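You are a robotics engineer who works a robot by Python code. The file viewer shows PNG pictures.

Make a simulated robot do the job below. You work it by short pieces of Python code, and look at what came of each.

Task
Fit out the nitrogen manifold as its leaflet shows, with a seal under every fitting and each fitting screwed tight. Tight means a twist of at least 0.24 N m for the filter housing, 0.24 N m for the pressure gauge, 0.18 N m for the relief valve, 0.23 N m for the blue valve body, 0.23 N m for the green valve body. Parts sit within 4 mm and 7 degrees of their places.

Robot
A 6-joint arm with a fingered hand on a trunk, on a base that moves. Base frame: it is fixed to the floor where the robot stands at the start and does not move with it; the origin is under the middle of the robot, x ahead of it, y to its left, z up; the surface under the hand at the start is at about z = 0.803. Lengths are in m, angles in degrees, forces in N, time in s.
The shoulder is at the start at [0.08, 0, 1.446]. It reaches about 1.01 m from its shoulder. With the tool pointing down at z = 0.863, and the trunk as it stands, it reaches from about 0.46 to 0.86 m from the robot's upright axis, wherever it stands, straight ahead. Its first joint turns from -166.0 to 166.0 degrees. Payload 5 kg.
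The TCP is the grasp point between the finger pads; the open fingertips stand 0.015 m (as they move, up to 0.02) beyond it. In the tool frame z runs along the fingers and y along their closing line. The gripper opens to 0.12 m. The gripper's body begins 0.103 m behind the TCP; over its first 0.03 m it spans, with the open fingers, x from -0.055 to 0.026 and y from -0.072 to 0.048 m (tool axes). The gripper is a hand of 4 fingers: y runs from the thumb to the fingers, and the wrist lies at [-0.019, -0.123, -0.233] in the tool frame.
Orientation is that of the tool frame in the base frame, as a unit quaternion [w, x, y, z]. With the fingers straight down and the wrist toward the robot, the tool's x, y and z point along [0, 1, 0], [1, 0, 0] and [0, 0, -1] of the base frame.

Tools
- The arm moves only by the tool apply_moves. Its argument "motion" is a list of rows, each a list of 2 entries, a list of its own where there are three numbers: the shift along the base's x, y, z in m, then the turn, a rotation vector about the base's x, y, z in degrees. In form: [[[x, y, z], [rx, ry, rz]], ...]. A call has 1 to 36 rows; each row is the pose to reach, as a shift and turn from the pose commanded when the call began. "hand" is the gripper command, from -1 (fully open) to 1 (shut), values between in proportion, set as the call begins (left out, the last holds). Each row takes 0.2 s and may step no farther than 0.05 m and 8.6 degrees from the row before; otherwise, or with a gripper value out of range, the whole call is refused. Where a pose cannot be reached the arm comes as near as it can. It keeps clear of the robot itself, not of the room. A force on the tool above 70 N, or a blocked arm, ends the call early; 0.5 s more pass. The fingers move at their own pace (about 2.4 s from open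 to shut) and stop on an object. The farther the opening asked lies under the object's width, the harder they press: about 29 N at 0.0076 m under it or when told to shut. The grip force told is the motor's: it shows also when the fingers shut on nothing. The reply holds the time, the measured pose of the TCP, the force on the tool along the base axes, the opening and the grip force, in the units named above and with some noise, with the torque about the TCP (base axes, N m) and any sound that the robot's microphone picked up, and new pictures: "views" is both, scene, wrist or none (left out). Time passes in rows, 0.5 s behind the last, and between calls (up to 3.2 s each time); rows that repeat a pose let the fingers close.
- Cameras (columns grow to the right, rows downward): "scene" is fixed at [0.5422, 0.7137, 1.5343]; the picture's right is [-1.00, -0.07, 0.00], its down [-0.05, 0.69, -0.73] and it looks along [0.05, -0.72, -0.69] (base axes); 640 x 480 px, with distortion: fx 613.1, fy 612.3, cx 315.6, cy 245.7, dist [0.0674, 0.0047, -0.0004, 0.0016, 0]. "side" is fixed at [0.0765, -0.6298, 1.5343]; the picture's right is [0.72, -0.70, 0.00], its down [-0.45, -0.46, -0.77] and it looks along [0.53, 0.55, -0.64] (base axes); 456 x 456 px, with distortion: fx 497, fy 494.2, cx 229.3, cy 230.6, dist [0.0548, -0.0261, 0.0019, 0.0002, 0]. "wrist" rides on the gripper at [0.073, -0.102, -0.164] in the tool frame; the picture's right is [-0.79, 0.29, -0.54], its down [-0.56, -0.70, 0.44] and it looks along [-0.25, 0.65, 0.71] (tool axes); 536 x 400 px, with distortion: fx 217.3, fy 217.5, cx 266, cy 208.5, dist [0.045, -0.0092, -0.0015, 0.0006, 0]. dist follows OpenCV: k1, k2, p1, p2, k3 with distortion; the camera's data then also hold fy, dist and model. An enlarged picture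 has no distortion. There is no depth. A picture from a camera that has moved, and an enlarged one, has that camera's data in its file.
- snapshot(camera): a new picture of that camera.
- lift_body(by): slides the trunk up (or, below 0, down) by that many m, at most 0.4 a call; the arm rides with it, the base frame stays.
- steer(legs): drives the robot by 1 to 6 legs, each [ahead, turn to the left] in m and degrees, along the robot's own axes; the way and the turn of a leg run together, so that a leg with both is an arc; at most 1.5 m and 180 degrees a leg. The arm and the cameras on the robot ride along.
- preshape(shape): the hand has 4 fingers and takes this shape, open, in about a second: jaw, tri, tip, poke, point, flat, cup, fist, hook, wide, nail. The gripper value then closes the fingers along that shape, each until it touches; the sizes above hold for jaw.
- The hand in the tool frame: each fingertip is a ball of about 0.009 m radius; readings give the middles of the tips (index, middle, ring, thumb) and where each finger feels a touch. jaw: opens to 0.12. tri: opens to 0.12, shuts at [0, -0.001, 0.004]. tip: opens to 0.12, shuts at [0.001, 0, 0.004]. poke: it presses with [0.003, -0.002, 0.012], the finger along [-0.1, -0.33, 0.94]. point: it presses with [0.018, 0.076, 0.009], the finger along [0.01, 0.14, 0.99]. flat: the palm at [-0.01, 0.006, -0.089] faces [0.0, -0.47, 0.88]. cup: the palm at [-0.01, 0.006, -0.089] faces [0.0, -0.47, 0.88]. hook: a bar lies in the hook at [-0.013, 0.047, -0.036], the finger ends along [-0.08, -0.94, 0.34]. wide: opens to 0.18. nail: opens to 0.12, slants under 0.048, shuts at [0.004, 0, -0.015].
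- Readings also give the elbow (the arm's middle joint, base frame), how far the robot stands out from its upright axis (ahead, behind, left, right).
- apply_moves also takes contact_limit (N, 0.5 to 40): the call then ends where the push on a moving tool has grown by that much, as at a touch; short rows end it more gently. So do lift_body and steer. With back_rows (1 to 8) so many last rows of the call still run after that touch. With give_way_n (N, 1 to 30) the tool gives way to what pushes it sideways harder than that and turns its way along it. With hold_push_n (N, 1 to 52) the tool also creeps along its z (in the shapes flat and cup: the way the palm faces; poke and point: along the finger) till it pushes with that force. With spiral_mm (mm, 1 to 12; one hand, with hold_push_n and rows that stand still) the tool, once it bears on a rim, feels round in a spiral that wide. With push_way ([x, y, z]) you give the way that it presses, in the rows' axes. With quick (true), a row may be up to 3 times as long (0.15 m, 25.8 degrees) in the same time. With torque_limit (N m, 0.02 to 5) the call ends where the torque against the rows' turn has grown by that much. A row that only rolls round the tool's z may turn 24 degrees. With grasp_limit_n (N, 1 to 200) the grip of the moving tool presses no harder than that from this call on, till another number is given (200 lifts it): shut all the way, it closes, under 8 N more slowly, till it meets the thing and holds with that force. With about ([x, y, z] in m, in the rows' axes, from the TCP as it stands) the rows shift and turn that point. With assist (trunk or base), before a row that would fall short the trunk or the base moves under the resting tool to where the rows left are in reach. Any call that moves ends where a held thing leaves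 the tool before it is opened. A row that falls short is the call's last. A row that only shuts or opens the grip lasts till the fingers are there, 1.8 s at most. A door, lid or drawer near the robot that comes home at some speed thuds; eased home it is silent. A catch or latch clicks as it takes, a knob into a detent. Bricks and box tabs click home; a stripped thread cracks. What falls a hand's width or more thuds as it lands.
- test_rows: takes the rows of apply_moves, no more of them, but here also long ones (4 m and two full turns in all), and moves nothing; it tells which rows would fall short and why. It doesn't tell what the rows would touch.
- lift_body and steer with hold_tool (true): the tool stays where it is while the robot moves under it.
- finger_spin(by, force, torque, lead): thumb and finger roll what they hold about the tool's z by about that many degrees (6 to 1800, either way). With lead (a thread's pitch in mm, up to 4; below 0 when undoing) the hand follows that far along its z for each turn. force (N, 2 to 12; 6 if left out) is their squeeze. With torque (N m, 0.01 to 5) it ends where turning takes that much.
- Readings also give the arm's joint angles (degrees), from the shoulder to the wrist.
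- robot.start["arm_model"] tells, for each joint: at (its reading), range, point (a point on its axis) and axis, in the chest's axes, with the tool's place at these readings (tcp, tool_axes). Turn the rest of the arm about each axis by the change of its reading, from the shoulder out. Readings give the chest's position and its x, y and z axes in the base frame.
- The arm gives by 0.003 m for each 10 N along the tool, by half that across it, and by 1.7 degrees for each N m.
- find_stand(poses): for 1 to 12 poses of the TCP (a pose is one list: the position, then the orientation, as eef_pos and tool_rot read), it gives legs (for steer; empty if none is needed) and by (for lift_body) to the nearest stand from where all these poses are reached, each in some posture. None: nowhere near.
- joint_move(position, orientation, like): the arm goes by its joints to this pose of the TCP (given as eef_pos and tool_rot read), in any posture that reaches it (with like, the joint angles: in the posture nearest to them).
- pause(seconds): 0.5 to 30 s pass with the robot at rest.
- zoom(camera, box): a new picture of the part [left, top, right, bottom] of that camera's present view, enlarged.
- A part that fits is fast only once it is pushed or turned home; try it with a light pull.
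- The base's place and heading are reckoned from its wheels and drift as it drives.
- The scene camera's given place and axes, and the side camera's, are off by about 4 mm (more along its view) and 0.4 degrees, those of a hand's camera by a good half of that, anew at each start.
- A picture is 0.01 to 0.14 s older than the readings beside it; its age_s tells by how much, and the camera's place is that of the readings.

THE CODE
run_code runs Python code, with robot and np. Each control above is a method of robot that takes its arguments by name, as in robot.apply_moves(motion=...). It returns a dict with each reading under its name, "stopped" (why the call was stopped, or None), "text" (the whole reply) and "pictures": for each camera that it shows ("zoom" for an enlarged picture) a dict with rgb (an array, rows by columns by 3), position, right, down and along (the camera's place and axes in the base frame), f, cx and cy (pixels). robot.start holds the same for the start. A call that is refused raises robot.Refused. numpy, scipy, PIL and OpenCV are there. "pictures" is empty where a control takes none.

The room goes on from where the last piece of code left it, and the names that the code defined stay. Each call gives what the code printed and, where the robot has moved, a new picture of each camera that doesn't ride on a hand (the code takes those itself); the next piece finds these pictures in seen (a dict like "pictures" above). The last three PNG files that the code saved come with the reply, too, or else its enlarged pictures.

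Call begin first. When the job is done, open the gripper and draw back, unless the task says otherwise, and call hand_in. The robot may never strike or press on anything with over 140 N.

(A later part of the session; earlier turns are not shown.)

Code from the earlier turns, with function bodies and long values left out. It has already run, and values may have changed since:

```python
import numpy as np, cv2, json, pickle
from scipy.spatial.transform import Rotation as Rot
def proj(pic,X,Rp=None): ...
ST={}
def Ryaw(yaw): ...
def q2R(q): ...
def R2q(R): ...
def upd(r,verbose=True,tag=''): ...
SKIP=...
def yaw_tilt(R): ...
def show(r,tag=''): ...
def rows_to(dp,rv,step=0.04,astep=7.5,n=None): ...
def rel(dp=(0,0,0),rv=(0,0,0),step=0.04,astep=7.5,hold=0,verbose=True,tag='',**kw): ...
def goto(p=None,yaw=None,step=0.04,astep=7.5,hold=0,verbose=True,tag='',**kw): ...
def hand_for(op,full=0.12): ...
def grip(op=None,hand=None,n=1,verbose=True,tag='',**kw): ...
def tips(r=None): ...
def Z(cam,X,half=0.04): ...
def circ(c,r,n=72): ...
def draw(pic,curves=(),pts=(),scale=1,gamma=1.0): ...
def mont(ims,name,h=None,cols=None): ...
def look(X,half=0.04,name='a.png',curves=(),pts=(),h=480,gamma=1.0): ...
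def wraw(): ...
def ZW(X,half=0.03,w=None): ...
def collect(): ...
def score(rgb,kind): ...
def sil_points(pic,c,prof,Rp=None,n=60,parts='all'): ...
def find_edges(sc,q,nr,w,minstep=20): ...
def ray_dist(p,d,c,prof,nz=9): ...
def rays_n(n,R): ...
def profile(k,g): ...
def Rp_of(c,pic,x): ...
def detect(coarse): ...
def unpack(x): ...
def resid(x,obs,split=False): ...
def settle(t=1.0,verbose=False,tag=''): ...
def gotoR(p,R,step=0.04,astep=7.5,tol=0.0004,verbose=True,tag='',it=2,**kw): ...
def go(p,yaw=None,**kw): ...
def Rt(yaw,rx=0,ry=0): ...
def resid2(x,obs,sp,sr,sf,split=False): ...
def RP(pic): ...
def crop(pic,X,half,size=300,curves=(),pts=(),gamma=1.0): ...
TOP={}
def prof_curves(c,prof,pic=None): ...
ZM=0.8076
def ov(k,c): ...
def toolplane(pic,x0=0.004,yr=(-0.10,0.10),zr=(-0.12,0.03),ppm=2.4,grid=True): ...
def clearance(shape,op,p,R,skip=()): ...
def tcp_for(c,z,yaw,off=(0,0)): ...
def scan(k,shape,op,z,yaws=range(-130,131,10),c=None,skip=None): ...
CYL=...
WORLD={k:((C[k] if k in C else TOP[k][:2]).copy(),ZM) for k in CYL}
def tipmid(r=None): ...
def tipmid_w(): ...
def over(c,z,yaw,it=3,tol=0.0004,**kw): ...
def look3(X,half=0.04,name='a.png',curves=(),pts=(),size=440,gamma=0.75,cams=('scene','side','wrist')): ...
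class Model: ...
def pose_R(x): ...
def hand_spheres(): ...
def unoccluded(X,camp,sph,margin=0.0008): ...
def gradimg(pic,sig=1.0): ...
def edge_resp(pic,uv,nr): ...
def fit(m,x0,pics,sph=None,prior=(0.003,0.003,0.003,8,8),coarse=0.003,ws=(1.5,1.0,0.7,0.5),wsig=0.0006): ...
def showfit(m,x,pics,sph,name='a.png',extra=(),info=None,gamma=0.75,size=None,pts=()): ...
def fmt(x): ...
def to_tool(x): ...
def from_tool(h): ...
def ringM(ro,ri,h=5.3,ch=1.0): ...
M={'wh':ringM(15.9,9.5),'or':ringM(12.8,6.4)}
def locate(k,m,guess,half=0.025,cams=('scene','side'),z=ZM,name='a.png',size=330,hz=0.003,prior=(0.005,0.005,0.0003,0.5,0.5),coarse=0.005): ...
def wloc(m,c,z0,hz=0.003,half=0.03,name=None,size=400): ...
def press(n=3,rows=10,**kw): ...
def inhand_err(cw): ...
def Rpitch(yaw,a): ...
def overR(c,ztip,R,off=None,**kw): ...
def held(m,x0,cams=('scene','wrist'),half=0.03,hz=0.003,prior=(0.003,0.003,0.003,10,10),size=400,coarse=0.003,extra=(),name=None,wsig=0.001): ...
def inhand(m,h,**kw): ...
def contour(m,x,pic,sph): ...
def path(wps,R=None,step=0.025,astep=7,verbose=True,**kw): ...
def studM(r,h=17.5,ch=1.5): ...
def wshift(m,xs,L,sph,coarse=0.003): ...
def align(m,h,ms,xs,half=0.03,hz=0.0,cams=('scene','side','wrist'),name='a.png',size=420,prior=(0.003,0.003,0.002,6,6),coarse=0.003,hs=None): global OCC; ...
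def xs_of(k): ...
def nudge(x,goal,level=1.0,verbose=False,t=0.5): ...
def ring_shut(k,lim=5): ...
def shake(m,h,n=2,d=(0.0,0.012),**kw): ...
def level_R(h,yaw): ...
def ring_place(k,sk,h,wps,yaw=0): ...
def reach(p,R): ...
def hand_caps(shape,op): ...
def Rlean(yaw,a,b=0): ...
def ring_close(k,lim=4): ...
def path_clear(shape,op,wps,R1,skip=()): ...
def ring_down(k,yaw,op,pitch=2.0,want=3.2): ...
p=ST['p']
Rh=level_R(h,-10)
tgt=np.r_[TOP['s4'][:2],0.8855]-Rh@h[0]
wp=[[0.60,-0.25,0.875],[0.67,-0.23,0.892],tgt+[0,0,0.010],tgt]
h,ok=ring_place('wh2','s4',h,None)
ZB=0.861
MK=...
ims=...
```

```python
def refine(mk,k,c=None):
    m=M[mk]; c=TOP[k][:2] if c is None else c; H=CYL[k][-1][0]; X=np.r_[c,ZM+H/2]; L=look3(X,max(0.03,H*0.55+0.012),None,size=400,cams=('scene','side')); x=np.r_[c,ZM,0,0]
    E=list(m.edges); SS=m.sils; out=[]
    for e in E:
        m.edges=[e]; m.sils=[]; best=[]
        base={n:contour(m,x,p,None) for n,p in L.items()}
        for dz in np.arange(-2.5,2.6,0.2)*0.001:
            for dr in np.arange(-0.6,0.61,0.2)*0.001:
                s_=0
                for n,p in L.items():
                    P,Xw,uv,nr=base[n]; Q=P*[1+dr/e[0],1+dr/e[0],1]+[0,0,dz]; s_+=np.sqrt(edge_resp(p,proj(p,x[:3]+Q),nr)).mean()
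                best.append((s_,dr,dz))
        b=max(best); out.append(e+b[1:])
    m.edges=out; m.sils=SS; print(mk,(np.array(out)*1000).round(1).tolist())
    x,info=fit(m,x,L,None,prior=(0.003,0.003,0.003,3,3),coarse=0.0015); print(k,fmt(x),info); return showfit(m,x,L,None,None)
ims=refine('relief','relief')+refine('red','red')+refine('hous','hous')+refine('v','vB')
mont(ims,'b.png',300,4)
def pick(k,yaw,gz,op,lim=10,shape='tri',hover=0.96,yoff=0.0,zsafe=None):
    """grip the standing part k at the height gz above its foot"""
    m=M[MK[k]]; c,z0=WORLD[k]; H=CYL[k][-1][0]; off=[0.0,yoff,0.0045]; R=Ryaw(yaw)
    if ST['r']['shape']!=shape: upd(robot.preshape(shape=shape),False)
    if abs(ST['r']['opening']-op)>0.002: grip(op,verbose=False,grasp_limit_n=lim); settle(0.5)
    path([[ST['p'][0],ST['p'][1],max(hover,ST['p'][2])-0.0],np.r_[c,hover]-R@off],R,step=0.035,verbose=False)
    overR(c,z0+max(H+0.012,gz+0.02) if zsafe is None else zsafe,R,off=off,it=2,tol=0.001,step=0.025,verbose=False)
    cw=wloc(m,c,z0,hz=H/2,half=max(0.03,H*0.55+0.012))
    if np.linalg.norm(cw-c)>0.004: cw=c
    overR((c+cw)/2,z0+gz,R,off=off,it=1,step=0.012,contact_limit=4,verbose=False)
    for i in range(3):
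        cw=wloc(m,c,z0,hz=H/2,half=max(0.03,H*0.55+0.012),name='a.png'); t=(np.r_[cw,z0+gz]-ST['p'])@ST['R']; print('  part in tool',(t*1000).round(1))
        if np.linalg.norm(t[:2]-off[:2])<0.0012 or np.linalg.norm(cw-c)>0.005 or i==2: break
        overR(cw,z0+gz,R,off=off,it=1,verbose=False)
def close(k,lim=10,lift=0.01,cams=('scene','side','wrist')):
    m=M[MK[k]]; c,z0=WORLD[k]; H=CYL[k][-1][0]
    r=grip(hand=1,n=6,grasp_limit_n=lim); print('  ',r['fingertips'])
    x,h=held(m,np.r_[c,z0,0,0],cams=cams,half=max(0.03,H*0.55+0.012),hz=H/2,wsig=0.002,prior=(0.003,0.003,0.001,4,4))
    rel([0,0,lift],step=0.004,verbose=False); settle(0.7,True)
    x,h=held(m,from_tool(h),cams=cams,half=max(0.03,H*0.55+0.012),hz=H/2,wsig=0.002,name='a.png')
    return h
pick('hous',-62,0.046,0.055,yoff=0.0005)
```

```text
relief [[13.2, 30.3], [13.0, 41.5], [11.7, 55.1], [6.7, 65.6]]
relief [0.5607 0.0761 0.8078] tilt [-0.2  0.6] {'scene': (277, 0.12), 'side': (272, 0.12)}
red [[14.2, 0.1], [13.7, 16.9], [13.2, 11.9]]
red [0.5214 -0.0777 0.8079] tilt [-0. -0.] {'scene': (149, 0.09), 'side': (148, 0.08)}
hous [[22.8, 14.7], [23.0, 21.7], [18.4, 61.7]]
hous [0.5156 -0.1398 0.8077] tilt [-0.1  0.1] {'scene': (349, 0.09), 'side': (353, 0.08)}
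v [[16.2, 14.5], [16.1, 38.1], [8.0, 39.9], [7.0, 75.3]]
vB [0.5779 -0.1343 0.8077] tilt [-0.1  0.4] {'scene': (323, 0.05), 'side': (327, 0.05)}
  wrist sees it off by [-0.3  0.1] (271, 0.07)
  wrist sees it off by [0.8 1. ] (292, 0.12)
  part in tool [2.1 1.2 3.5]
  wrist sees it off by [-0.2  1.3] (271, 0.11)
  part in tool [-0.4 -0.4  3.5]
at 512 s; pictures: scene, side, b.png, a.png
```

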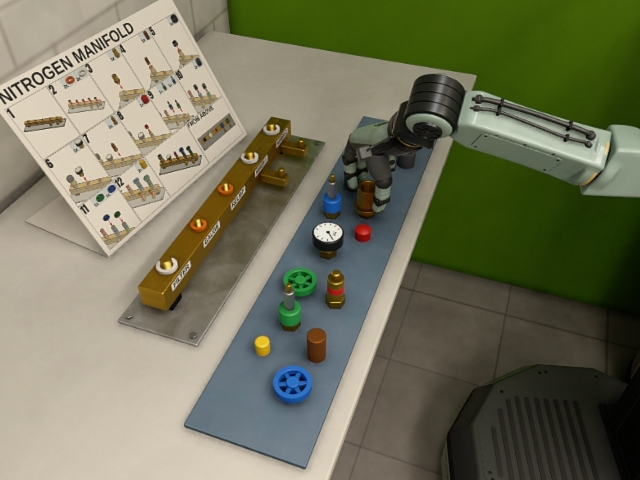

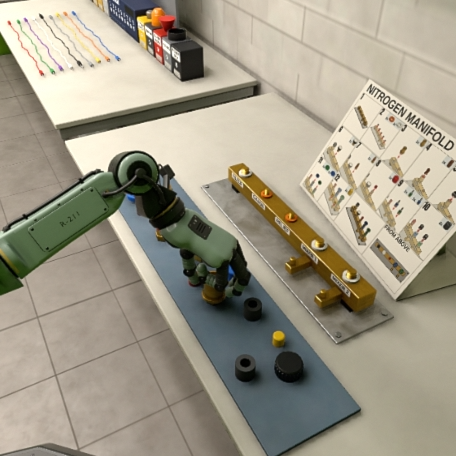

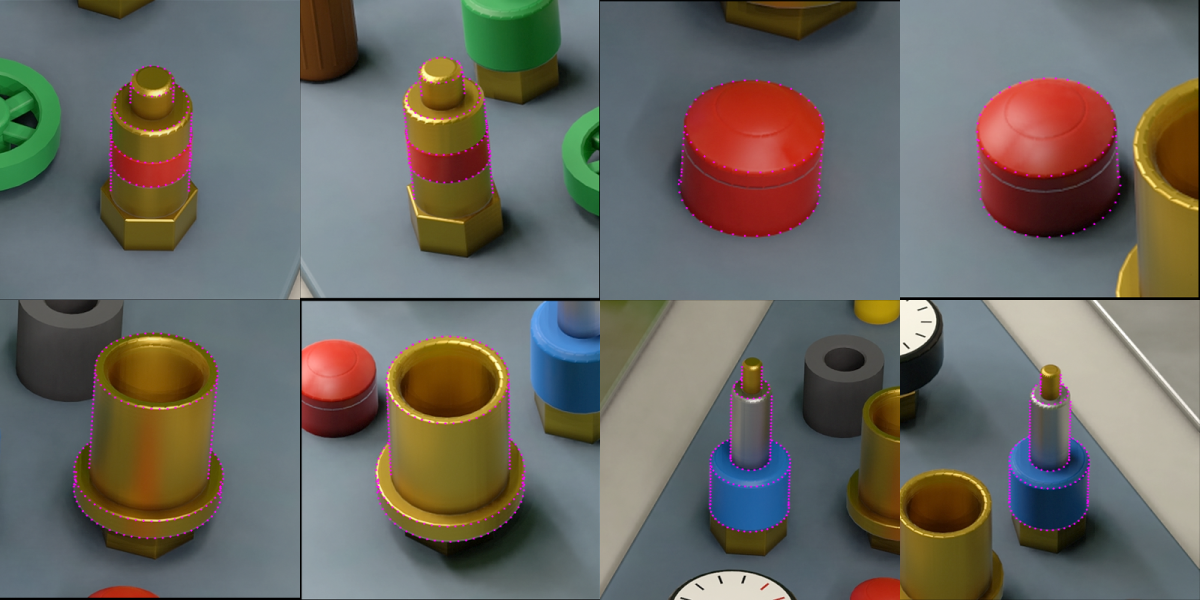

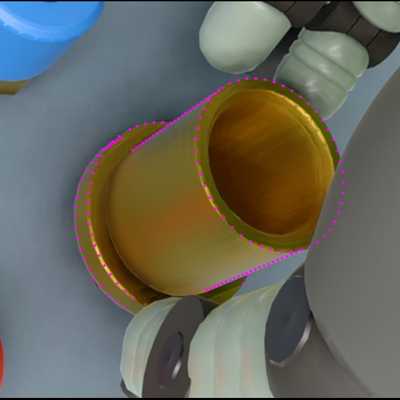

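```python
h=close('hous',10)
```

```text
t=514.1 p=[0.5163, -0.1386, 0.8567] yaw=-62.0 tilt=[ 0.2 -0.4] F=[-0.3, 0.2, -0.3] T=[-0.02, 0.0, 0.0] op=0.029 ff=9.8 | mean force: [0.11, -0.23, 0.0] | touch: [[0.0084, 0.0169, 0.0048], [-0.008, 0.0165, 0.0047], -, [0.0001, -0.0167, 0.0032]] | joints allow a turn about the tool's z of: [50.0, -150.0]
   [[0.011, 0.0229, 0.0052], [-0.0106, 0.0226, 0.0043], [-0.0332, -0.0069, -0.0758], [0.0007, -0.0251, 0.0031]]
  held [0.5158 -0.1395 0.8078] tilt [ 0.2 -0.1] {'scene': (259, 0.08), 'side': (171, 0.09), 'wrist': (216, 0.08), 'wsh': [-1.1, 0.7]} tool [-0.9  0.2 49. ] [-0.2  0.6]
 t=515.8 p=[0.5175, -0.1386, 0.8671] yaw=-62.0 tilt=[ 0.2 -0.3] F=[0.6, -0.6, -3.2] T=[-0.03, -0.02, -0.03] op=0.0293 ff=10.0 | mean force: [0.07, 0.12, -2.64] | touch: [[0.0082, 0.0164, 0.0057], [-0.008, 0.0166, 0.0044], -, [-0.0009, -0.0169, 0.0036]]
  held [0.5165 -0.1396 0.8174] tilt [0.1 0. ] {'scene': (259, 0.1), 'side': (173, 0.09), 'wrist': (205, 0.1), 'wsh': [-1.5, -1.3]} tool [-1.4  0.1 49.7] [-0.   0.5]
at 516 s; pictures: scene, side, a.png
```

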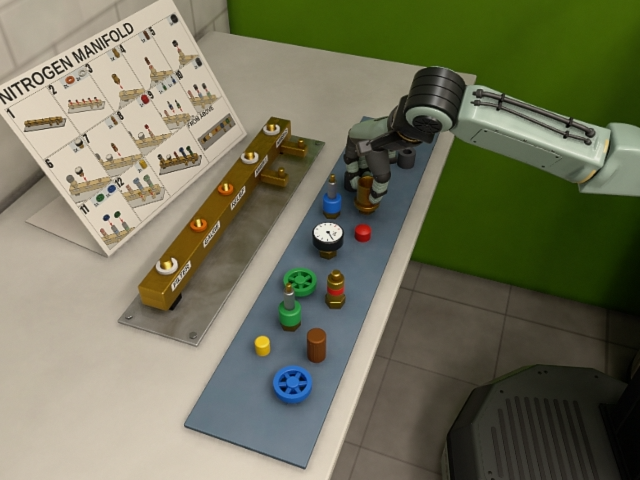

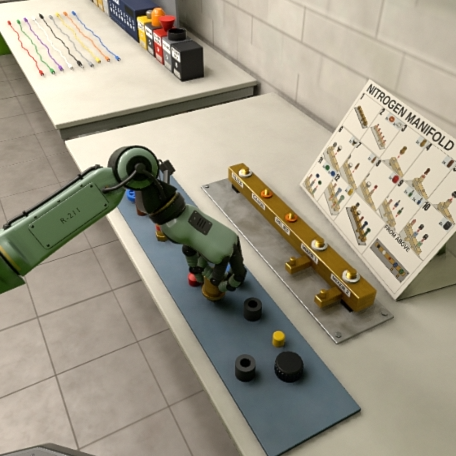

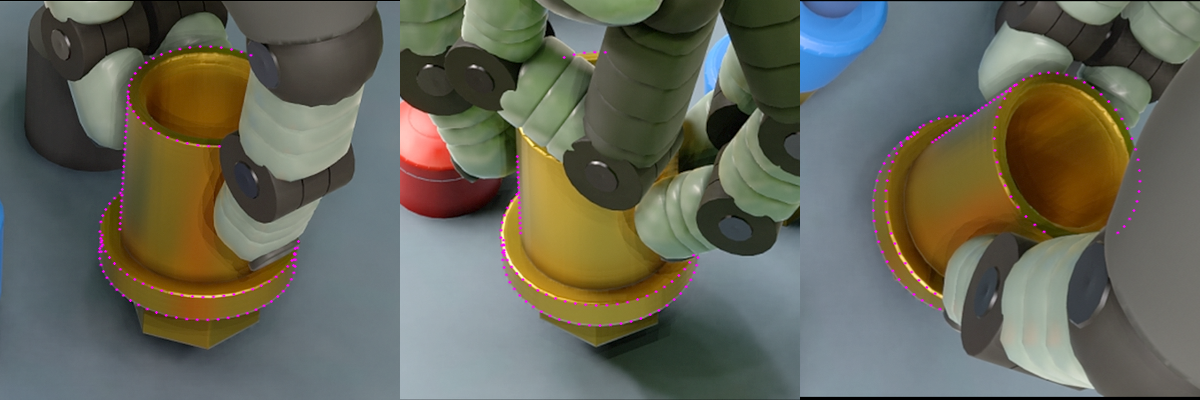

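```python
def carry(k,h,goal,yaw,zc=0.925,step=0.03):
    """foot of the part goes up to zc, over, and down to the goal"""
    Rh=level_R(h,yaw); x=from_tool(h)
    path([ST['p']+[0,0,zc-x[2]]],None,step=0.02,verbose=False)
    path([np.r_[goal[:2],zc]-Rh@h[0]],Rh,step=step,verbose=False)
    path([np.array(goal)-Rh@h[0]],Rh,step=0.015)
def centre(m,h,ms,xs,zgoal,hz,half,tol=0.0006,cams=('scene','side','wrist'),n=5,ttol=1.0):
    x=align(m,h,ms,xs,half=half,hz=hz,coarse=0.0035,cams=cams,prior=(0.003,0.003,0.002,2,2))
    for i in range(n):
        e=np.linalg.norm(x[:2]-xs[:2]); t=np.degrees(np.linalg.norm(x[3:5]))
        if e<tol and t<ttol and x[2]<zgoal+0.002: break
        if t>8 or e>0.008: print('odd fit'); return x,to_tool(x),False
        h=to_tool(x); nudge(x,np.r_[xs[:2]+(x[:2]-xs[:2])*(0.2 if e<0.002 else 0),zgoal],0.9 if t>ttol*0.8 else 0)
        x=align(m,h,ms,xs,half=half,hz=hz,coarse=0.0025,cams=cams,prior=(0.003,0.003,0.002,2,2))
    return x,to_tool(x),np.linalg.norm(x[:2]-xs[:2])<0.001
xs=xs_of('s1')
carry('hous',h,np.r_[xs[:2],0.887],20)
x,h,ok=centre(M['hous'],h,M['sb'],xs,0.883,0.02,0.045)
print(ok); 
for y in [60,50,40,30,-40,-50,-60,-70,-80,-90]: print(y,reach([xs[0],xs[1],0.92],Ryaw(y))[:60].strip(),round(clearance('tri',0.055,[xs[0],xs[1],0.915],Ryaw(y),('hous','wh1'))[0],3))
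```

```text
t=524.3 p=[0.8157, 0.0746, 0.9353] yaw=20.0 tilt=[ 0.5 -0.1] F=[0.7, -0.3, -2.4] T=[-0.02, 0.01, -0.02] op=0.0293 ff=9.9 | mean force: [-0.34, -0.11, -2.92] | touch: [[0.0086, 0.0166, 0.0057], [-0.0079, 0.0173, 0.0039], -, [-0.0005, -0.0163, 0.0032]]
  part [0.8165 0.0752 0.8851] tilt [-0.5  0.1] off [-1.4  2.6] {'scene': (286, 0.08), 'side': (246, 0.09), 'wrist': (140, 0.27), 'wsh': [-0.1, -0.0], 'tie': {'wrist': (17, 0.1), 'wsh': [2.1, 0.1]}}
  part [0.8182 0.0728 0.8829] tilt [-0.5  0. ] off [0.3 0.2] {'scene': (284, 0.09), 'side': (253, 0.11), 'wrist': (123, 0.22), 'wsh': [-0.1, -0.0], 'tie': {'wrist': (20, 0.11), 'wsh': [3.0, 1.2]}}
True
60 every row is in reach 0.039
50 every row is in reach 0.039
40 every row is in reach 0.039
30 every row is in reach 0.039
-40 every row is in reach 0.04
-50 every row is in reach 0.04
-60 every row is in reach 0.039
-70 would fall short: row 1 (row 1: the arm is stretched; short 0.039
-80 would fall short: row 1 (row 1: the arm is stretched; short 0.039
-90 would fall short: row 1 (row 1: the arm is stretched; short 0.039
at 525 s; pictures: scene, side, a.png
```

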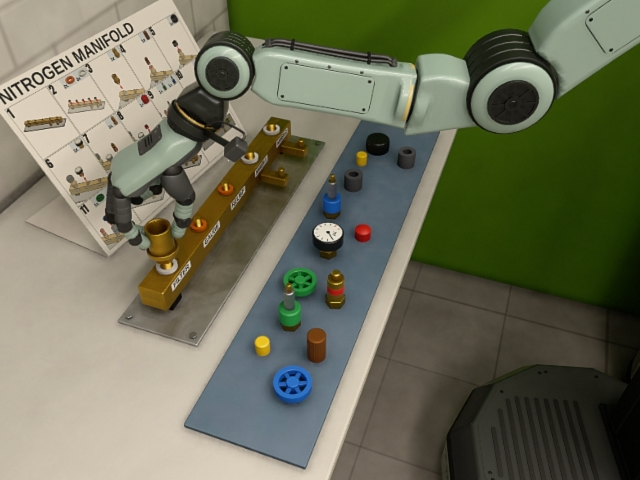

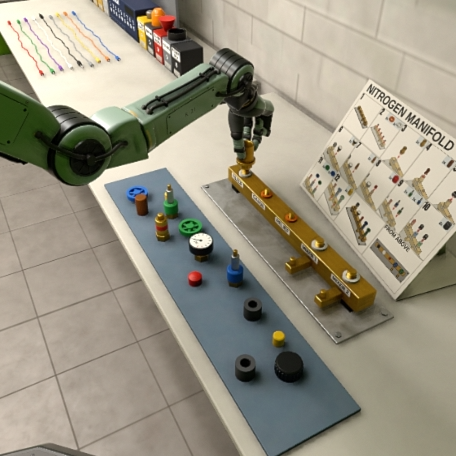

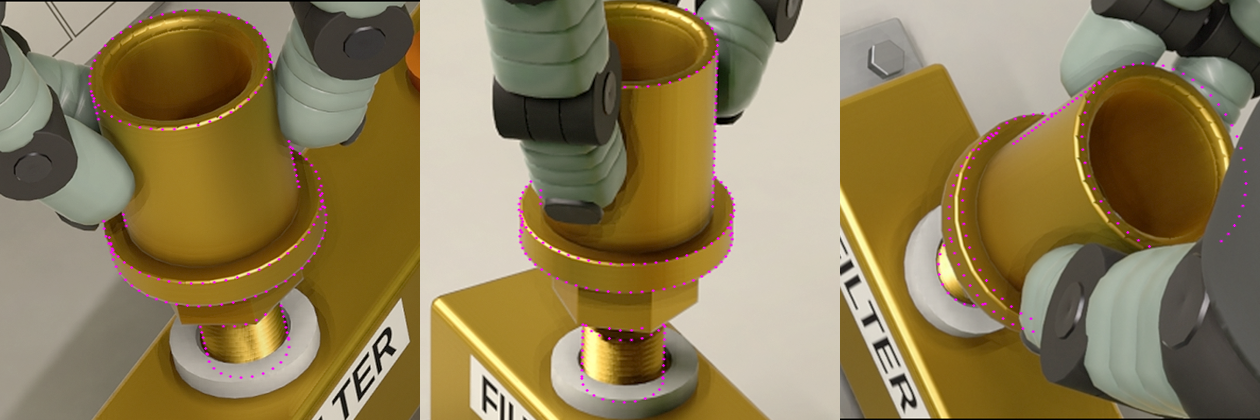

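```python
def status(k,h,sk,name='a.png',hz=0.02,half=0.045,size=420,cams=('scene','side'),x0=None,prior=(0.002,0.002,0.003,2,2)):
    m=M[MK[k]]; sph=hand_spheres(); x0=from_tool(h) if x0 is None else x0; L=look3(x0[:3]+[0,0,hz],half,None,size=size,cams=cams)
    x,info=fit(m,x0,L,sph,prior=prior,coarse=0.003); ST['ims']=showfit(m,x,L,sph,name); ST['L']=L
    print('  ',k,fmt(x),'off',((x[:2]-TOP[sk][:2])*1000).round(1),'gap to seal',round((x[2]-0.8663)*1000,1),info); return x
r=rel([0,0,-0.018],step=0.002,contact_limit=4); r=settle(0.5,True)
x=status('hous',h,'s1')
```

```text
t=527.8 p=[0.818, 0.0716, 0.9202] yaw=20.0 tilt=[ 0.5 -0.1] F=[-0.5, -0.7, -2.1] T=[-0.05, -0.01, 0.02] op=0.0288 ff=10.1 | touch: [[0.0077, 0.0155, 0.0036], [-0.0072, 0.0168, 0.0045], -, [0.0011, -0.018, 0.0032]] | joints allow a turn about the tool's z of: [80.0, -30.0] | stopped in row 9: the force on the tool changed by as much as was asked; the commanded pose now lies on the row's line, as far along as the tool got
 t=528.3 p=[0.8181, 0.0716, 0.9202] yaw=20.0 tilt=[ 0.5 -0.1] F=[-0.9, -1.6, -0.4] T=[-0.02, 0.02, 0.02] op=0.0288 ff=9.9 | mean force: [-0.87, -0.26, -1.32] | touch: [[0.008, 0.0161, 0.0041], [-0.0076, 0.0162, 0.0044], -, [-0.0003, -0.0174, 0.0032]]
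   hous [0.8176 0.0729 0.8707] tilt [0.3 0.5] off [-0.3  0.3] gap to seal 4.4 {'scene': (269, 0.12), 'side': (248, 0.1)}
at 528 s; pictures: scene, side, a.png
```

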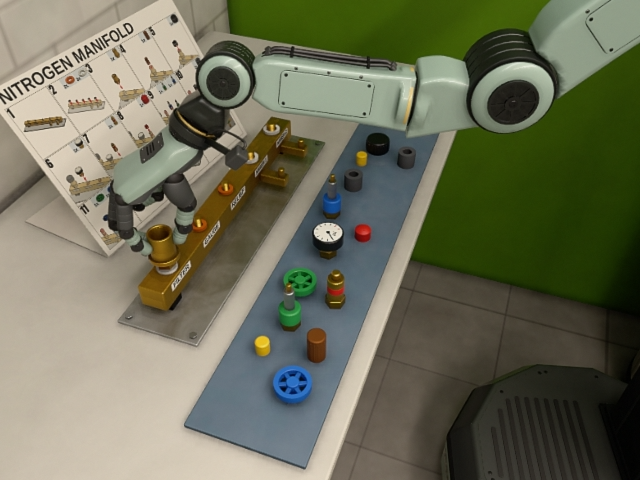

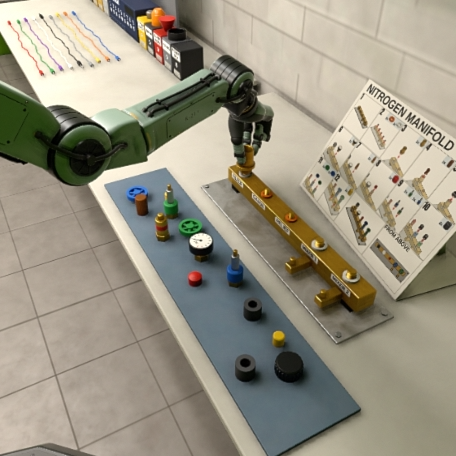

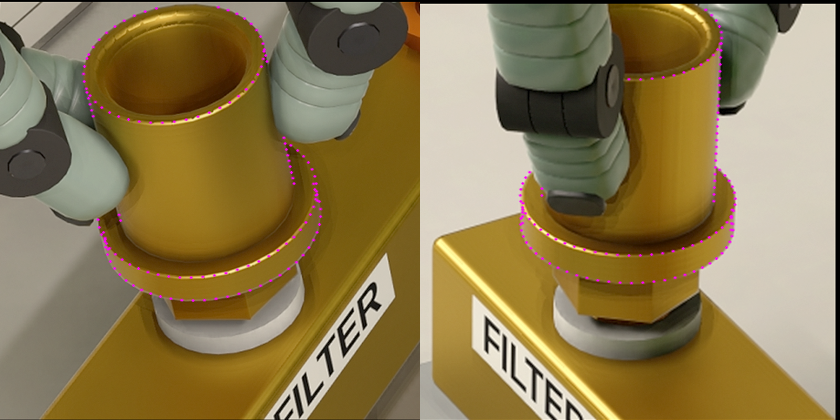

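```python
def twist(ang,astep=6,push=None,tl=None,axis=None,verbose=True,dz=0,hold=0,**kw):
    """turn about the upright through axis (default: the TCP); ang<0 is clockwise from above"""
    n=int(np.ceil(abs(ang)/astep)); rows=[]
    o=np.zeros(3) if axis is None else np.r_[np.array(axis[:2])-ST['p'][:2],0]
    for i in range(1,n+1):
        a=ang*i/n; d=o-Rot.from_euler('z',a,degrees=True).apply(o); rows.append([[float(d[0]),float(d[1]),dz*i/n],[0,0,float(a)]])
    rows+=[rows[-1]]*hold
    if push: kw['hold_push_n']=push
    if tl: kw['torque_limit']=tl
    return upd(robot.apply_moves(motion=rows,**kw),verbose)
for i in range(2):
    r=twist(-32,push=3,tl=0.15)
    x=status('hous',h,'s1')
    if r['stopped']: break
```

```text
t=530.0 p=[0.8181, 0.0721, 0.9198] yaw=-11.9 tilt=[ 0.  -0.4] F=[-0.2, -0.7, 1.1] T=[0.02, -0.03, 0.04] op=0.0289 ff=10.1 | touch: [[0.0081, 0.0161, 0.0034], [-0.0089, 0.0164, 0.0038], -, [0.0001, -0.0182, 0.0036]] | joints allow a turn about the tool's z of: [50.0, -70.0]
   hous [0.8177 0.0729 0.8705] tilt [0.3 0.3] off [-0.2  0.3] gap to seal 4.2 {'scene': (261, 0.12), 'side': (226, 0.12)}
 t=531.7 p=[0.8177, 0.072, 0.9199] yaw=-43.9 tilt=[ 0.  -0.4] F=[-1.0, 0.7, 1.3] T=[0.0, -0.03, 0.05] op=0.0283 ff=9.6 | touch: [[0.0093, 0.016, 0.0052], [-0.0086, 0.016, 0.0039], -, [-0.0002, -0.0171, 0.0035]] | joints allow a turn about the tool's z of: [20.0, -100.0]
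   hous [0.8177 0.0727 0.8704] tilt [0.1 0.4] off [-0.2  0.1] gap to seal 4.1 {'scene': (246, 0.12), 'side': (235, 0.14)}
at 532 s; pictures: scene, side, a.png
```

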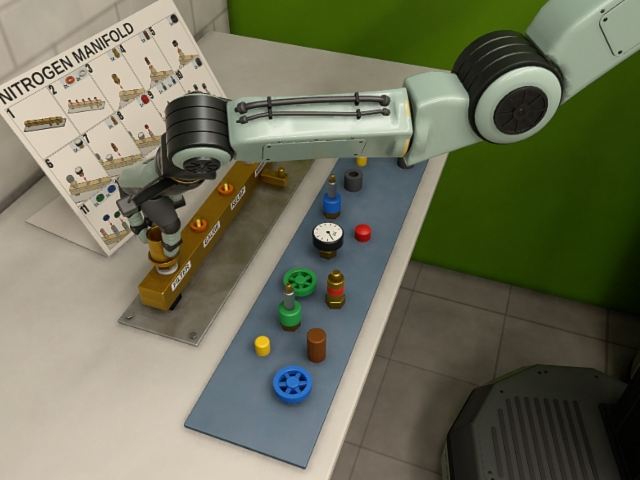

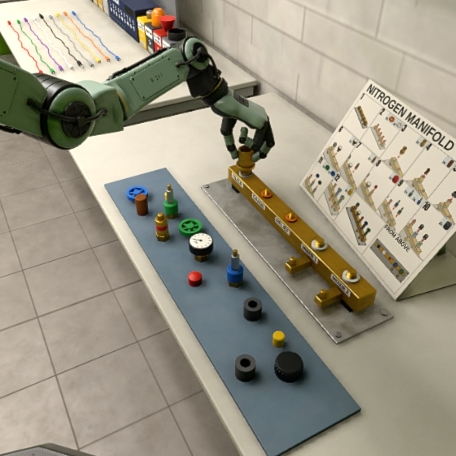

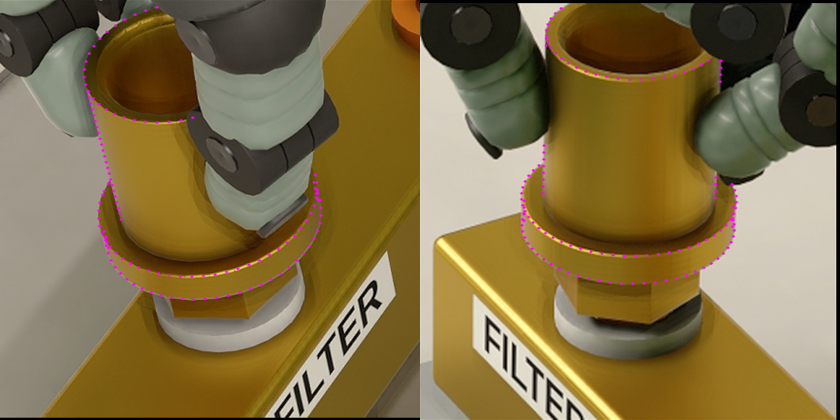

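```python
def regrip(axis,ztcp,yaw,op,lim,off=(0,0.0005),verbose=False):
    grip(op,verbose=False)
    R=Ryaw(yaw); p=tcp_for(axis,ztcp,yaw,off)
    r=rel(p-ST['p'],Rot.from_matrix(R@ST['R'].T).as_rotvec(degrees=True),astep=8,verbose=False,hold=1)
    if r['stopped'] or 'out of reach' in r['text']: show(r,'STOP'); raise RuntimeError('regrip')
    settle(0.5)
    if np.linalg.norm(p-ST['p'])>0.0015: rel(p-ST['p'],verbose=False); settle(0.5)
    return grip(hand=1,n=3,grasp_limit_n=lim,verbose=verbose)
TURN={'hous':64}
def strokes(k,sk,n,gz,op,lim=10,y0=45,y1=-45,tl=0.13,off=(0,0.0005),push=3,hz=0.02,half=0.045,gap_stop=None):
    global x
    for i in range(n):
        regrip(TOP[sk][:2],x[2]+gz+0.0045,y0,op,lim,off)
        ya=yaw_tilt(ST['R'])[0]; F0=ST['r']['mean force'] if 'mean force' in ST['r'] else None
        r=twist(y1-ya,astep=6,push=push,tl=tl,verbose=False); d=ya-yaw_tilt(ST['R'])[0]; TURN[k]=TURN.get(k,0)+d
        print(f"turned {d:.0f} total {TURN[k]:.0f} F0={F0} F={r['contact_force']} T={r['wrist_torque']} op={r['opening']} ff={r['finger_force']}",r['stopped'] or '',[l for l in r['text'].split('\n') if 'sound' in l or 'heard' in l or 'out of reach' in l])
        x=status(k,None,sk,x0=np.r_[TOP[sk][:2],x[2]-0.0003,0,0],hz=hz,half=half)
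        if r['stopped']: return False
        if gap_stop is not None and x[2]-0.8663<gap_stop: return True
    return True
strokes('hous','s1',4,0.045,0.054)
```

```text
turned 90 total 154 F0=[0.2, 0.28, 0.22] F=[3.3, 0.5, 2.2] T=[-0.01, -0.04, 0.05] op=0.028 ff=10.2  []
   hous [0.8177 0.0727 0.8700] tilt [0.1 0.4] off [-0.2  0.1] gap to seal 3.7 {'scene': (239, 0.12), 'side': (242, 0.14)}
turned 90 total 243 F0=[0.48, 0.76, 0.13] F=[2.5, 1.0, 2.3] T=[0.01, 0.01, 0.03] op=0.0291 ff=10.1  []
   hous [0.8177 0.0727 0.8697] tilt [0.1 0.4] off [-0.2  0.1] gap to seal 3.4 {'scene': (244, 0.12), 'side': (227, 0.14)}
turned 90 total 333 F0=[-0.02, -0.13, 0.15] F=[1.6, 0.6, 4.9] T=[-0.01, -0.01, 0.06] op=0.0301 ff=9.6  []
   hous [0.8177 0.0727 0.8693] tilt [0.1 0.4] off [-0.2  0.1] gap to seal 3.0 {'scene': (242, 0.1), 'side': (239, 0.12)}
turned 89 total 422 F0=[0.94, 0.63, 0.18] F=[3.9, 4.0, 1.9] T=[0.04, 0.02, 0.01] op=0.0281 ff=10.6  []
   hous [0.8177 0.0727 0.8690] tilt [0.1 0.4] off [-0.2  0.1] gap to seal 2.7 {'scene': (245, 0.13), 'side': (224, 0.13)}
at 576 s; pictures: scene, side, a.png
```

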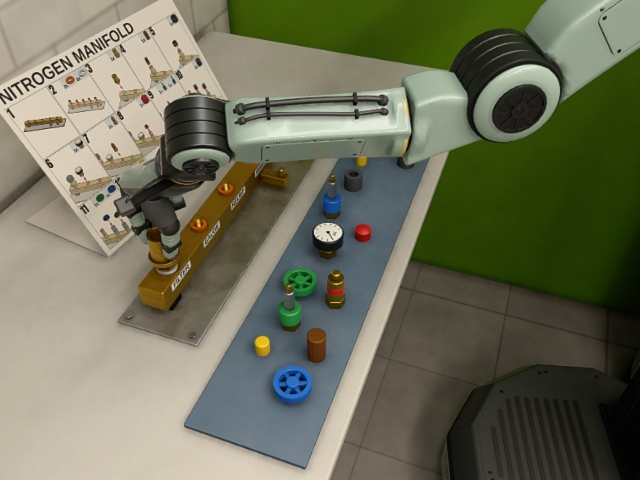

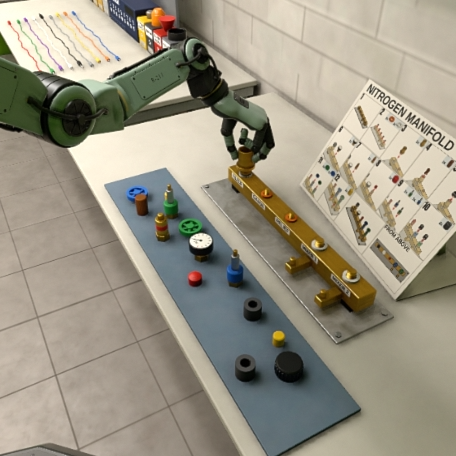

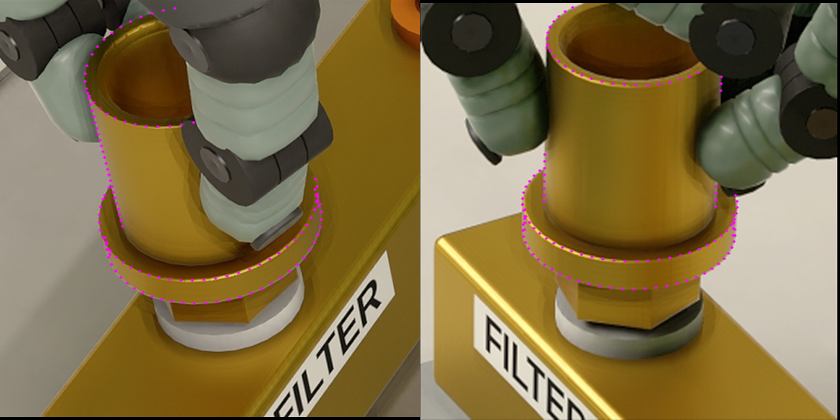

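```python
strokes('hous','s1',10,0.045,0.052,tl=0.13)
```

```text
turned 90 total 512 F0=[0.73, 0.96, 0.11] F=[4.2, 3.7, 3.0] T=[0.03, -0.05, 0.05] op=0.0278 ff=9.7  []
   hous [0.8177 0.0728 0.8686] tilt [0.1 0.4] off [-0.2  0.1] gap to seal 2.3 {'scene': (241, 0.13), 'side': (224, 0.15)}
turned 90 total 602 F0=[1.0, 1.05, 0.05] F=[2.2, 2.0, 4.1] T=[-0.01, -0.03, 0.06] op=0.0296 ff=10.0  []
   hous [0.8178 0.0727 0.8684] tilt [0.1 0.4] off [-0.1  0.1] gap to seal 2.1 {'scene': (247, 0.11), 'side': (224, 0.14)}
turned 90 total 691 F0=[0.24, -0.08, -0.04] F=[0.9, 1.2, 2.9] T=[-0.01, -0.02, 0.05] op=0.0291 ff=10.2  []
   hous [0.8178 0.0727 0.8679] tilt [0.1 0.3] off [-0.1  0.1] gap to seal 1.6 {'scene': (249, 0.12), 'side': (237, 0.15)}
turned 91 total 782 F0=[0.5, 0.4, -0.11] F=[3.1, -0.1, 2.9] T=[0.03, 0.0, 0.04] op=0.0284 ff=10.6  []
   hous [0.8178 0.0727 0.8676] tilt [0.  0.3] off [-0.1  0.1] gap to seal 1.3 {'scene': (247, 0.11), 'side': (227, 0.14)}
turned 90 total 872 F0=[0.36, 0.44, 0.2] F=[2.2, -0.4, 2.8] T=[-0.02, -0.04, 0.04] op=0.0272 ff=10.1  []
   hous [0.8178 0.0727 0.8671] tilt [0.1 0.3] off [-0.1  0.1] gap to seal 0.8 {'scene': (244, 0.1), 'side': (242, 0.14)}
turned 89 total 961 F0=[0.76, 0.38, 0.08] F=[3.0, 2.4, 1.5] T=[0.03, 0.0, 0.02] op=0.0289 ff=10.2  []
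   hous [0.8179 0.0726 0.8669] tilt [0.  0.3] off [-0.  0.] gap to seal 0.6 {'scene': (244, 0.1), 'side': (216, 0.14)}
turned 84 total 1045 F0=[0.59, 0.26, 0.09] F=[1.3, 1.6, 0.7] T=[0.0, 0.03, 0.07] op=0.0303 ff=9.7 stopped in row 15: the torque grew by the amount asked; the commanded pose is now the measured one []
   hous [0.8178 0.0728 0.8665] tilt [0.2 0.4] off [-0.1  0.2] gap to seal 0.2 {'scene': (246, 0.12), 'side': (234, 0.15)}
at 660 s; pictures: scene, side, a.png
```

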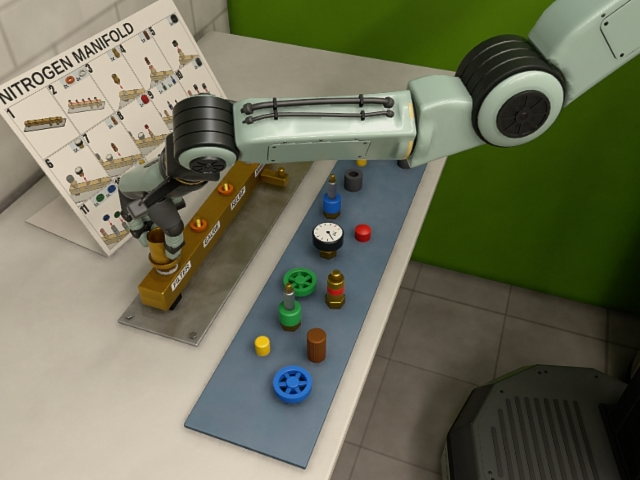

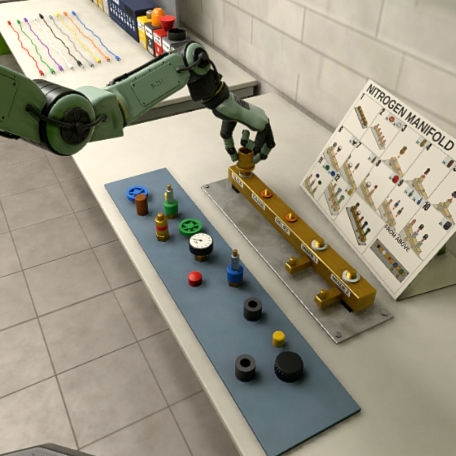

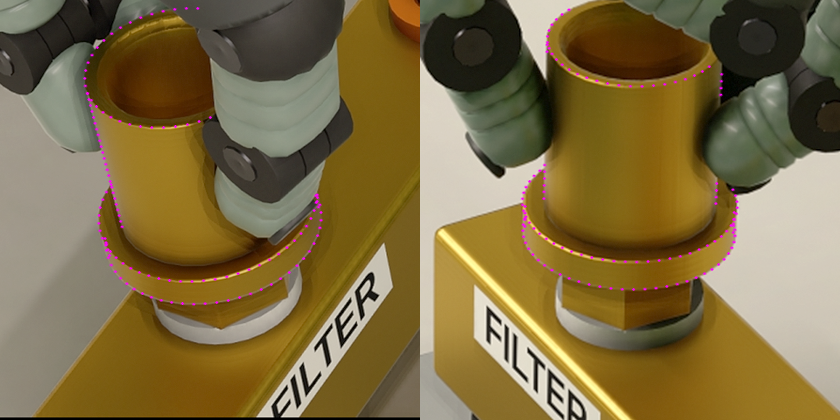

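```python
def meanFT(n=4):
    F=[];T=[]
    for i in range(n):
        r=settle(0.5); F.append(r.get('mean force',r['contact_force'])); T.append(r['wrist_torque'])
    return np.mean(F,0),np.mean(T,0)
def extra(r): return [l for l in r['text'].split('\n') if not l.startswith(SKIP+('mean force','touch','joints allow'))]
def tighten(k,sk,target,gz,op,lim=22,y0=30,off=(0,0.0005),ymin=-50,step=4,do_regrip=True):
    if do_regrip: regrip(TOP[sk][:2],x[2]+gz+0.0045,y0,op,lim,off); settle(0.5)
    F,T=meanFT(3); print('start',F.round(1),T.round(3),ST['r']['finger_force'],ST['r']['opening'])
    Tz=T[2]; y00=yaw_tilt(ST['R'])[0]
    while yaw_tilt(ST['R'])[0]>ymin:
        a=step if Tz<target*0.7 else step/2
        r=twist(-a,astep=2,verbose=False); e=extra(r)
        F,T=meanFT(2 if Tz<target*0.7 else 4)
        ax=np.r_[TOP[sk][:2]-ST['p'][:2],0]; Tz=T[2]-np.cross(ax,F)[2]
        print(f"  {y00-yaw_tilt(ST['R'])[0]:.1f} deg T={T[2]:.3f} about axis {Tz:.3f} F={F.round(1)} ff={ST['r']['finger_force']} op={ST['r']['opening']}",e or '')
        if min(Tz,T[2])>=target or max(Tz,T[2])>target*1.2 or r['stopped']: return True
    return False
print(tighten('hous','s1',0.31,0.045,0.052))
x=status('hous',None,'s1',x0=x); print(ST['r']['fingertips'],ST['r'].get('touch'))
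```

```text
start [2.  0.6 0.2] [ 0.05  -0.047 -0.04 ] 21.9 0.0252
  3.9 deg T=0.110 about axis 0.109 F=[1.6 2.3 1. ] ff=21.8 op=0.0243 
  7.5 deg T=0.190 about axis 0.188 F=[2.9 2.1 0.2] ff=22.2 op=0.024 
  11.5 deg T=0.245 about axis 0.243 F=[1.2 2.9 0.8] ff=22.1 op=0.024 
  13.4 deg T=0.255 about axis 0.254 F=[3.1 3.  0.3] ff=22.1 op=0.024 
  15.4 deg T=0.258 about axis 0.257 F=[1.2 2.1 0.4] ff=22.0 op=0.024 
  17.2 deg T=0.255 about axis 0.254 F=[1.  2.6 0.2] ff=21.9 op=0.024 
  19.2 deg T=0.290 about axis 0.289 F=[0.4 3.2 0.7] ff=22.3 op=0.024 
  21.3 deg T=0.290 about axis 0.288 F=[2.7 3.6 0.8] ff=21.9 op=0.024 
  23.4 deg T=0.318 about axis 0.317 F=[3.1 3.2 0.8] ff=22.7 op=0.024 
True
   hous [0.8177 0.0729 0.8666] tilt [0.3 0.4] off [-0.2  0.3] gap to seal 0.3 {'scene': (261, 0.09), 'side': (228, 0.12)}
[[0.0108, 0.0196, 0.0051], [-0.0125, 0.0221, 0.0048], [-0.0327, -0.0044, -0.0775], [0.0006, -0.0247, 0.0024]] [[0.0081, 0.0158, 0.0051], [-0.0092, 0.0169, 0.0053], None, [-0.0001, -0.0183, 0.0034]]
at 689 s; pictures: scene, side, a.png
```

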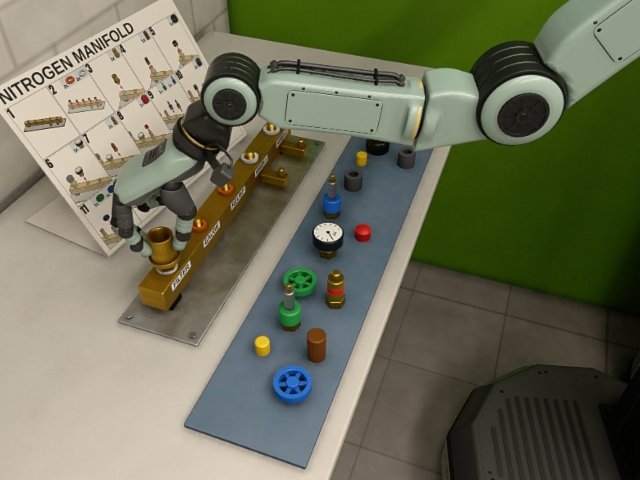

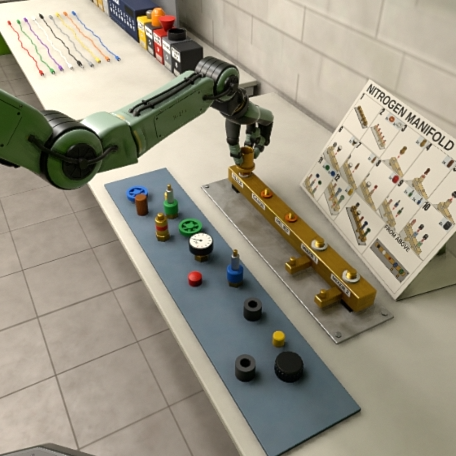

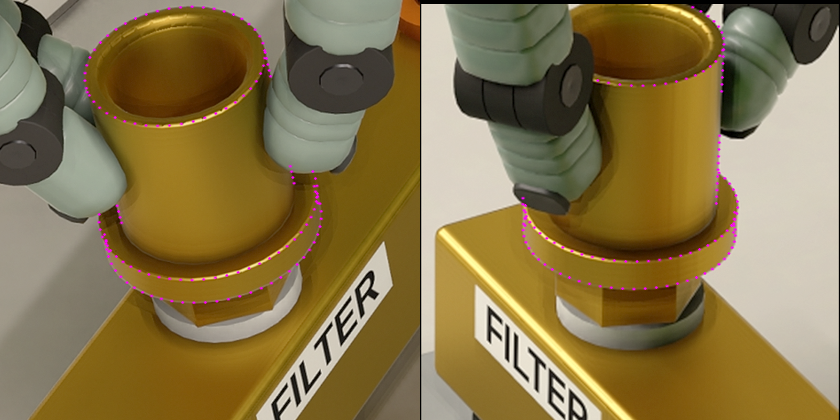

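```python
def release_up(op,up=0.05,back=3):
    if back: twist(back,astep=2,verbose=False)
    r=grip(op,verbose=False); F,T=meanFT(4); print('free hand',F.round(2),T.round(3),extra(r))
    r=rel([0,0,up],step=0.012,verbose=False); settle(0.5)
release_up(0.055)
WORLD['hous']=(TOP['s1'][:2].copy(),0.8665)
scan('elem','tip',0.044,ZM+0.039+0.0045); scan('elem','tri',0.044,ZM+0.039+0.0045)
p=ST['p']; path([[p[0],p[1],0.99],[0.80,0.03,0.99]],Ryaw(0))
L=look3(np.r_[TOP['s1'][:2],0.91],0.05,'a.png')
```

```text
free hand [-0.12 -0.19 -0.01] [-0.008  0.008 -0.015] []
elem tip -130:14 -120:13 -110:13 -100:14 -90:15 -80:13 -70:6 -60:3 -50:4 -40:9 -30:11 -20:13 -10:8 0:7 10:9 20:14 30:17 40:15 50:13 60:13 70:13 80:13 90:15 100:17 110:10 120:6 130:5
elem tri -130:14 -120:13 -110:13 -100:14 -90:13 -80:7 -70:3 -60:2 -50:5 -40:2 -30:3 -20:9 -10:8 0:7 10:9 20:14 30:13 40:12 50:12 60:13 70:13 80:12 90:12 100:13 110:10 120:6 130:5
 t=697.4 p=[0.8009, 0.0298, 0.9904] yaw=0.2 tilt=[0.1 0.2] F=[-0.9, 0.0, 0.4] T=[0.02, 0.01, -0.02] op=0.0543 ff=0.0 | mean force: [-0.24, -0.23, -0.23]
at 697 s; pictures: scene, side, a.png
```

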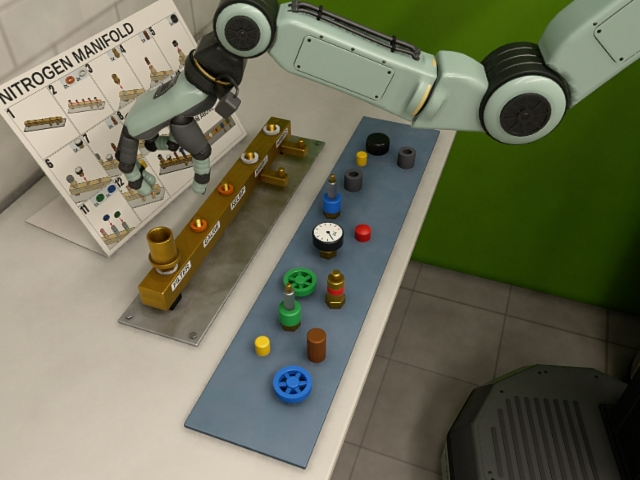

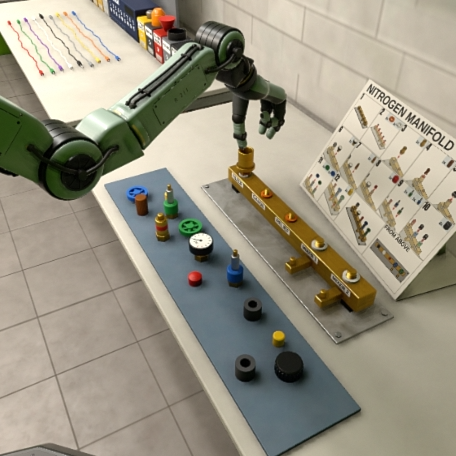

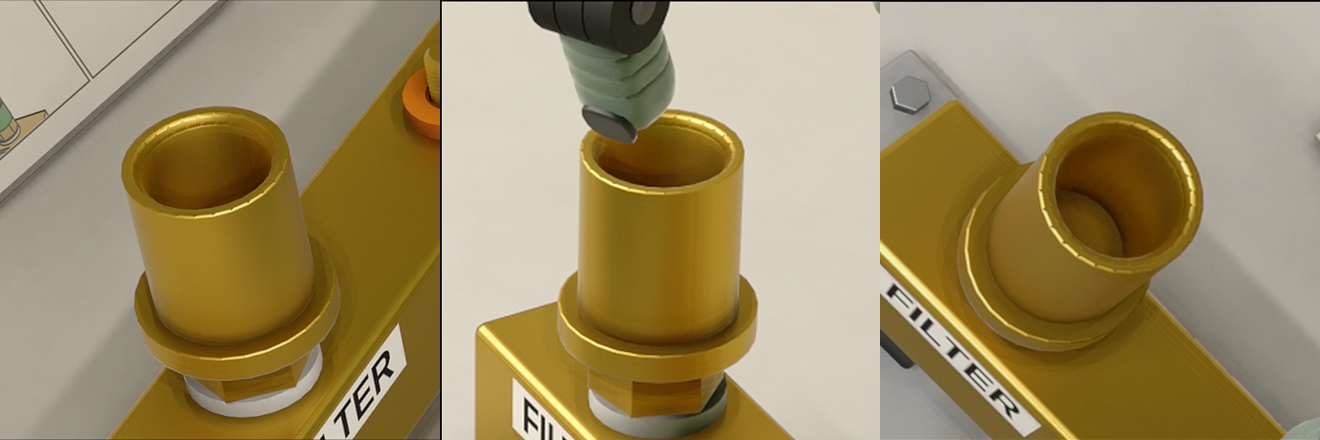

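```python
pick('elem',25,0.040,0.044,lim=6,yoff=0.001,hover=0.95)
h=close('elem',6)
```

```text
wrist sees it off by [ 1.2 -0.6] (172, 0.15)
  wrist sees it off by [ 0.6 -1.9] (182, 0.18)
  part in tool [-1.5 -1.6  4.6]
  wrist sees it off by [-0.  -0.3] (214, 0.13)
  part in tool [1.6 1.1 4.4]
  wrist sees it off by [ 0.2 -1.5] (206, 0.13)
  part in tool [0.8 1.5 4.6]
 t=712.0 p=[0.5821, 0.1772, 0.852] yaw=25.0 tilt=[-0.3 -0.2] F=[-0.5, 0.3, -0.8] T=[0.01, -0.02, -0.04] op=0.0208 ff=5.3 | mean force: [0.03, 0.09, 0.08] | touch: [[0.0084, 0.0115, 0.004], [-0.007, 0.01, 0.0032], -, [-0.0002, -0.0139, 0.0024]] | joints allow a turn about the tool's z of: [130.0, -160.0]
   [[0.0106, 0.0167, 0.0035], [-0.0118, 0.0157, 0.0032], [-0.0342, -0.0075, -0.0739], [0.0004, -0.0219, 0.0019]]
  held [0.5794 0.1788 0.8084] tilt [-0.3  0.4] {'scene': (151, 0.12), 'side': (147, 0.14), 'wrist': (154, 0.11), 'wsh': [1.2, 0.0]} tool [ 2.7 -1.5 43.6] [0.  0.1]
 t=713.7 p=[0.5821, 0.1786, 0.8613] yaw=25.0 tilt=[-0.3 -0.2] F=[-0.1, -0.2, -0.1] T=[0.01, 0.01, 0.0] op=0.0199 ff=5.3 | mean force: [0.03, 0.29, -0.68] | touch: [[0.0086, 0.0108, 0.0046], [-0.007, 0.0092, 0.0038], -, [0.0, -0.0136, 0.0028]]
  held [0.5795 0.1798 0.8179] tilt [0.7 0.2] {'scene': (176, 0.1), 'side': (150, 0.17), 'wrist': (157, 0.13), 'wsh': [0.3, 0.6]} tool [ 2.3 -1.6 43.4] [-0.8 -0.4]
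at 714 s; pictures: scene, side, a.png
```

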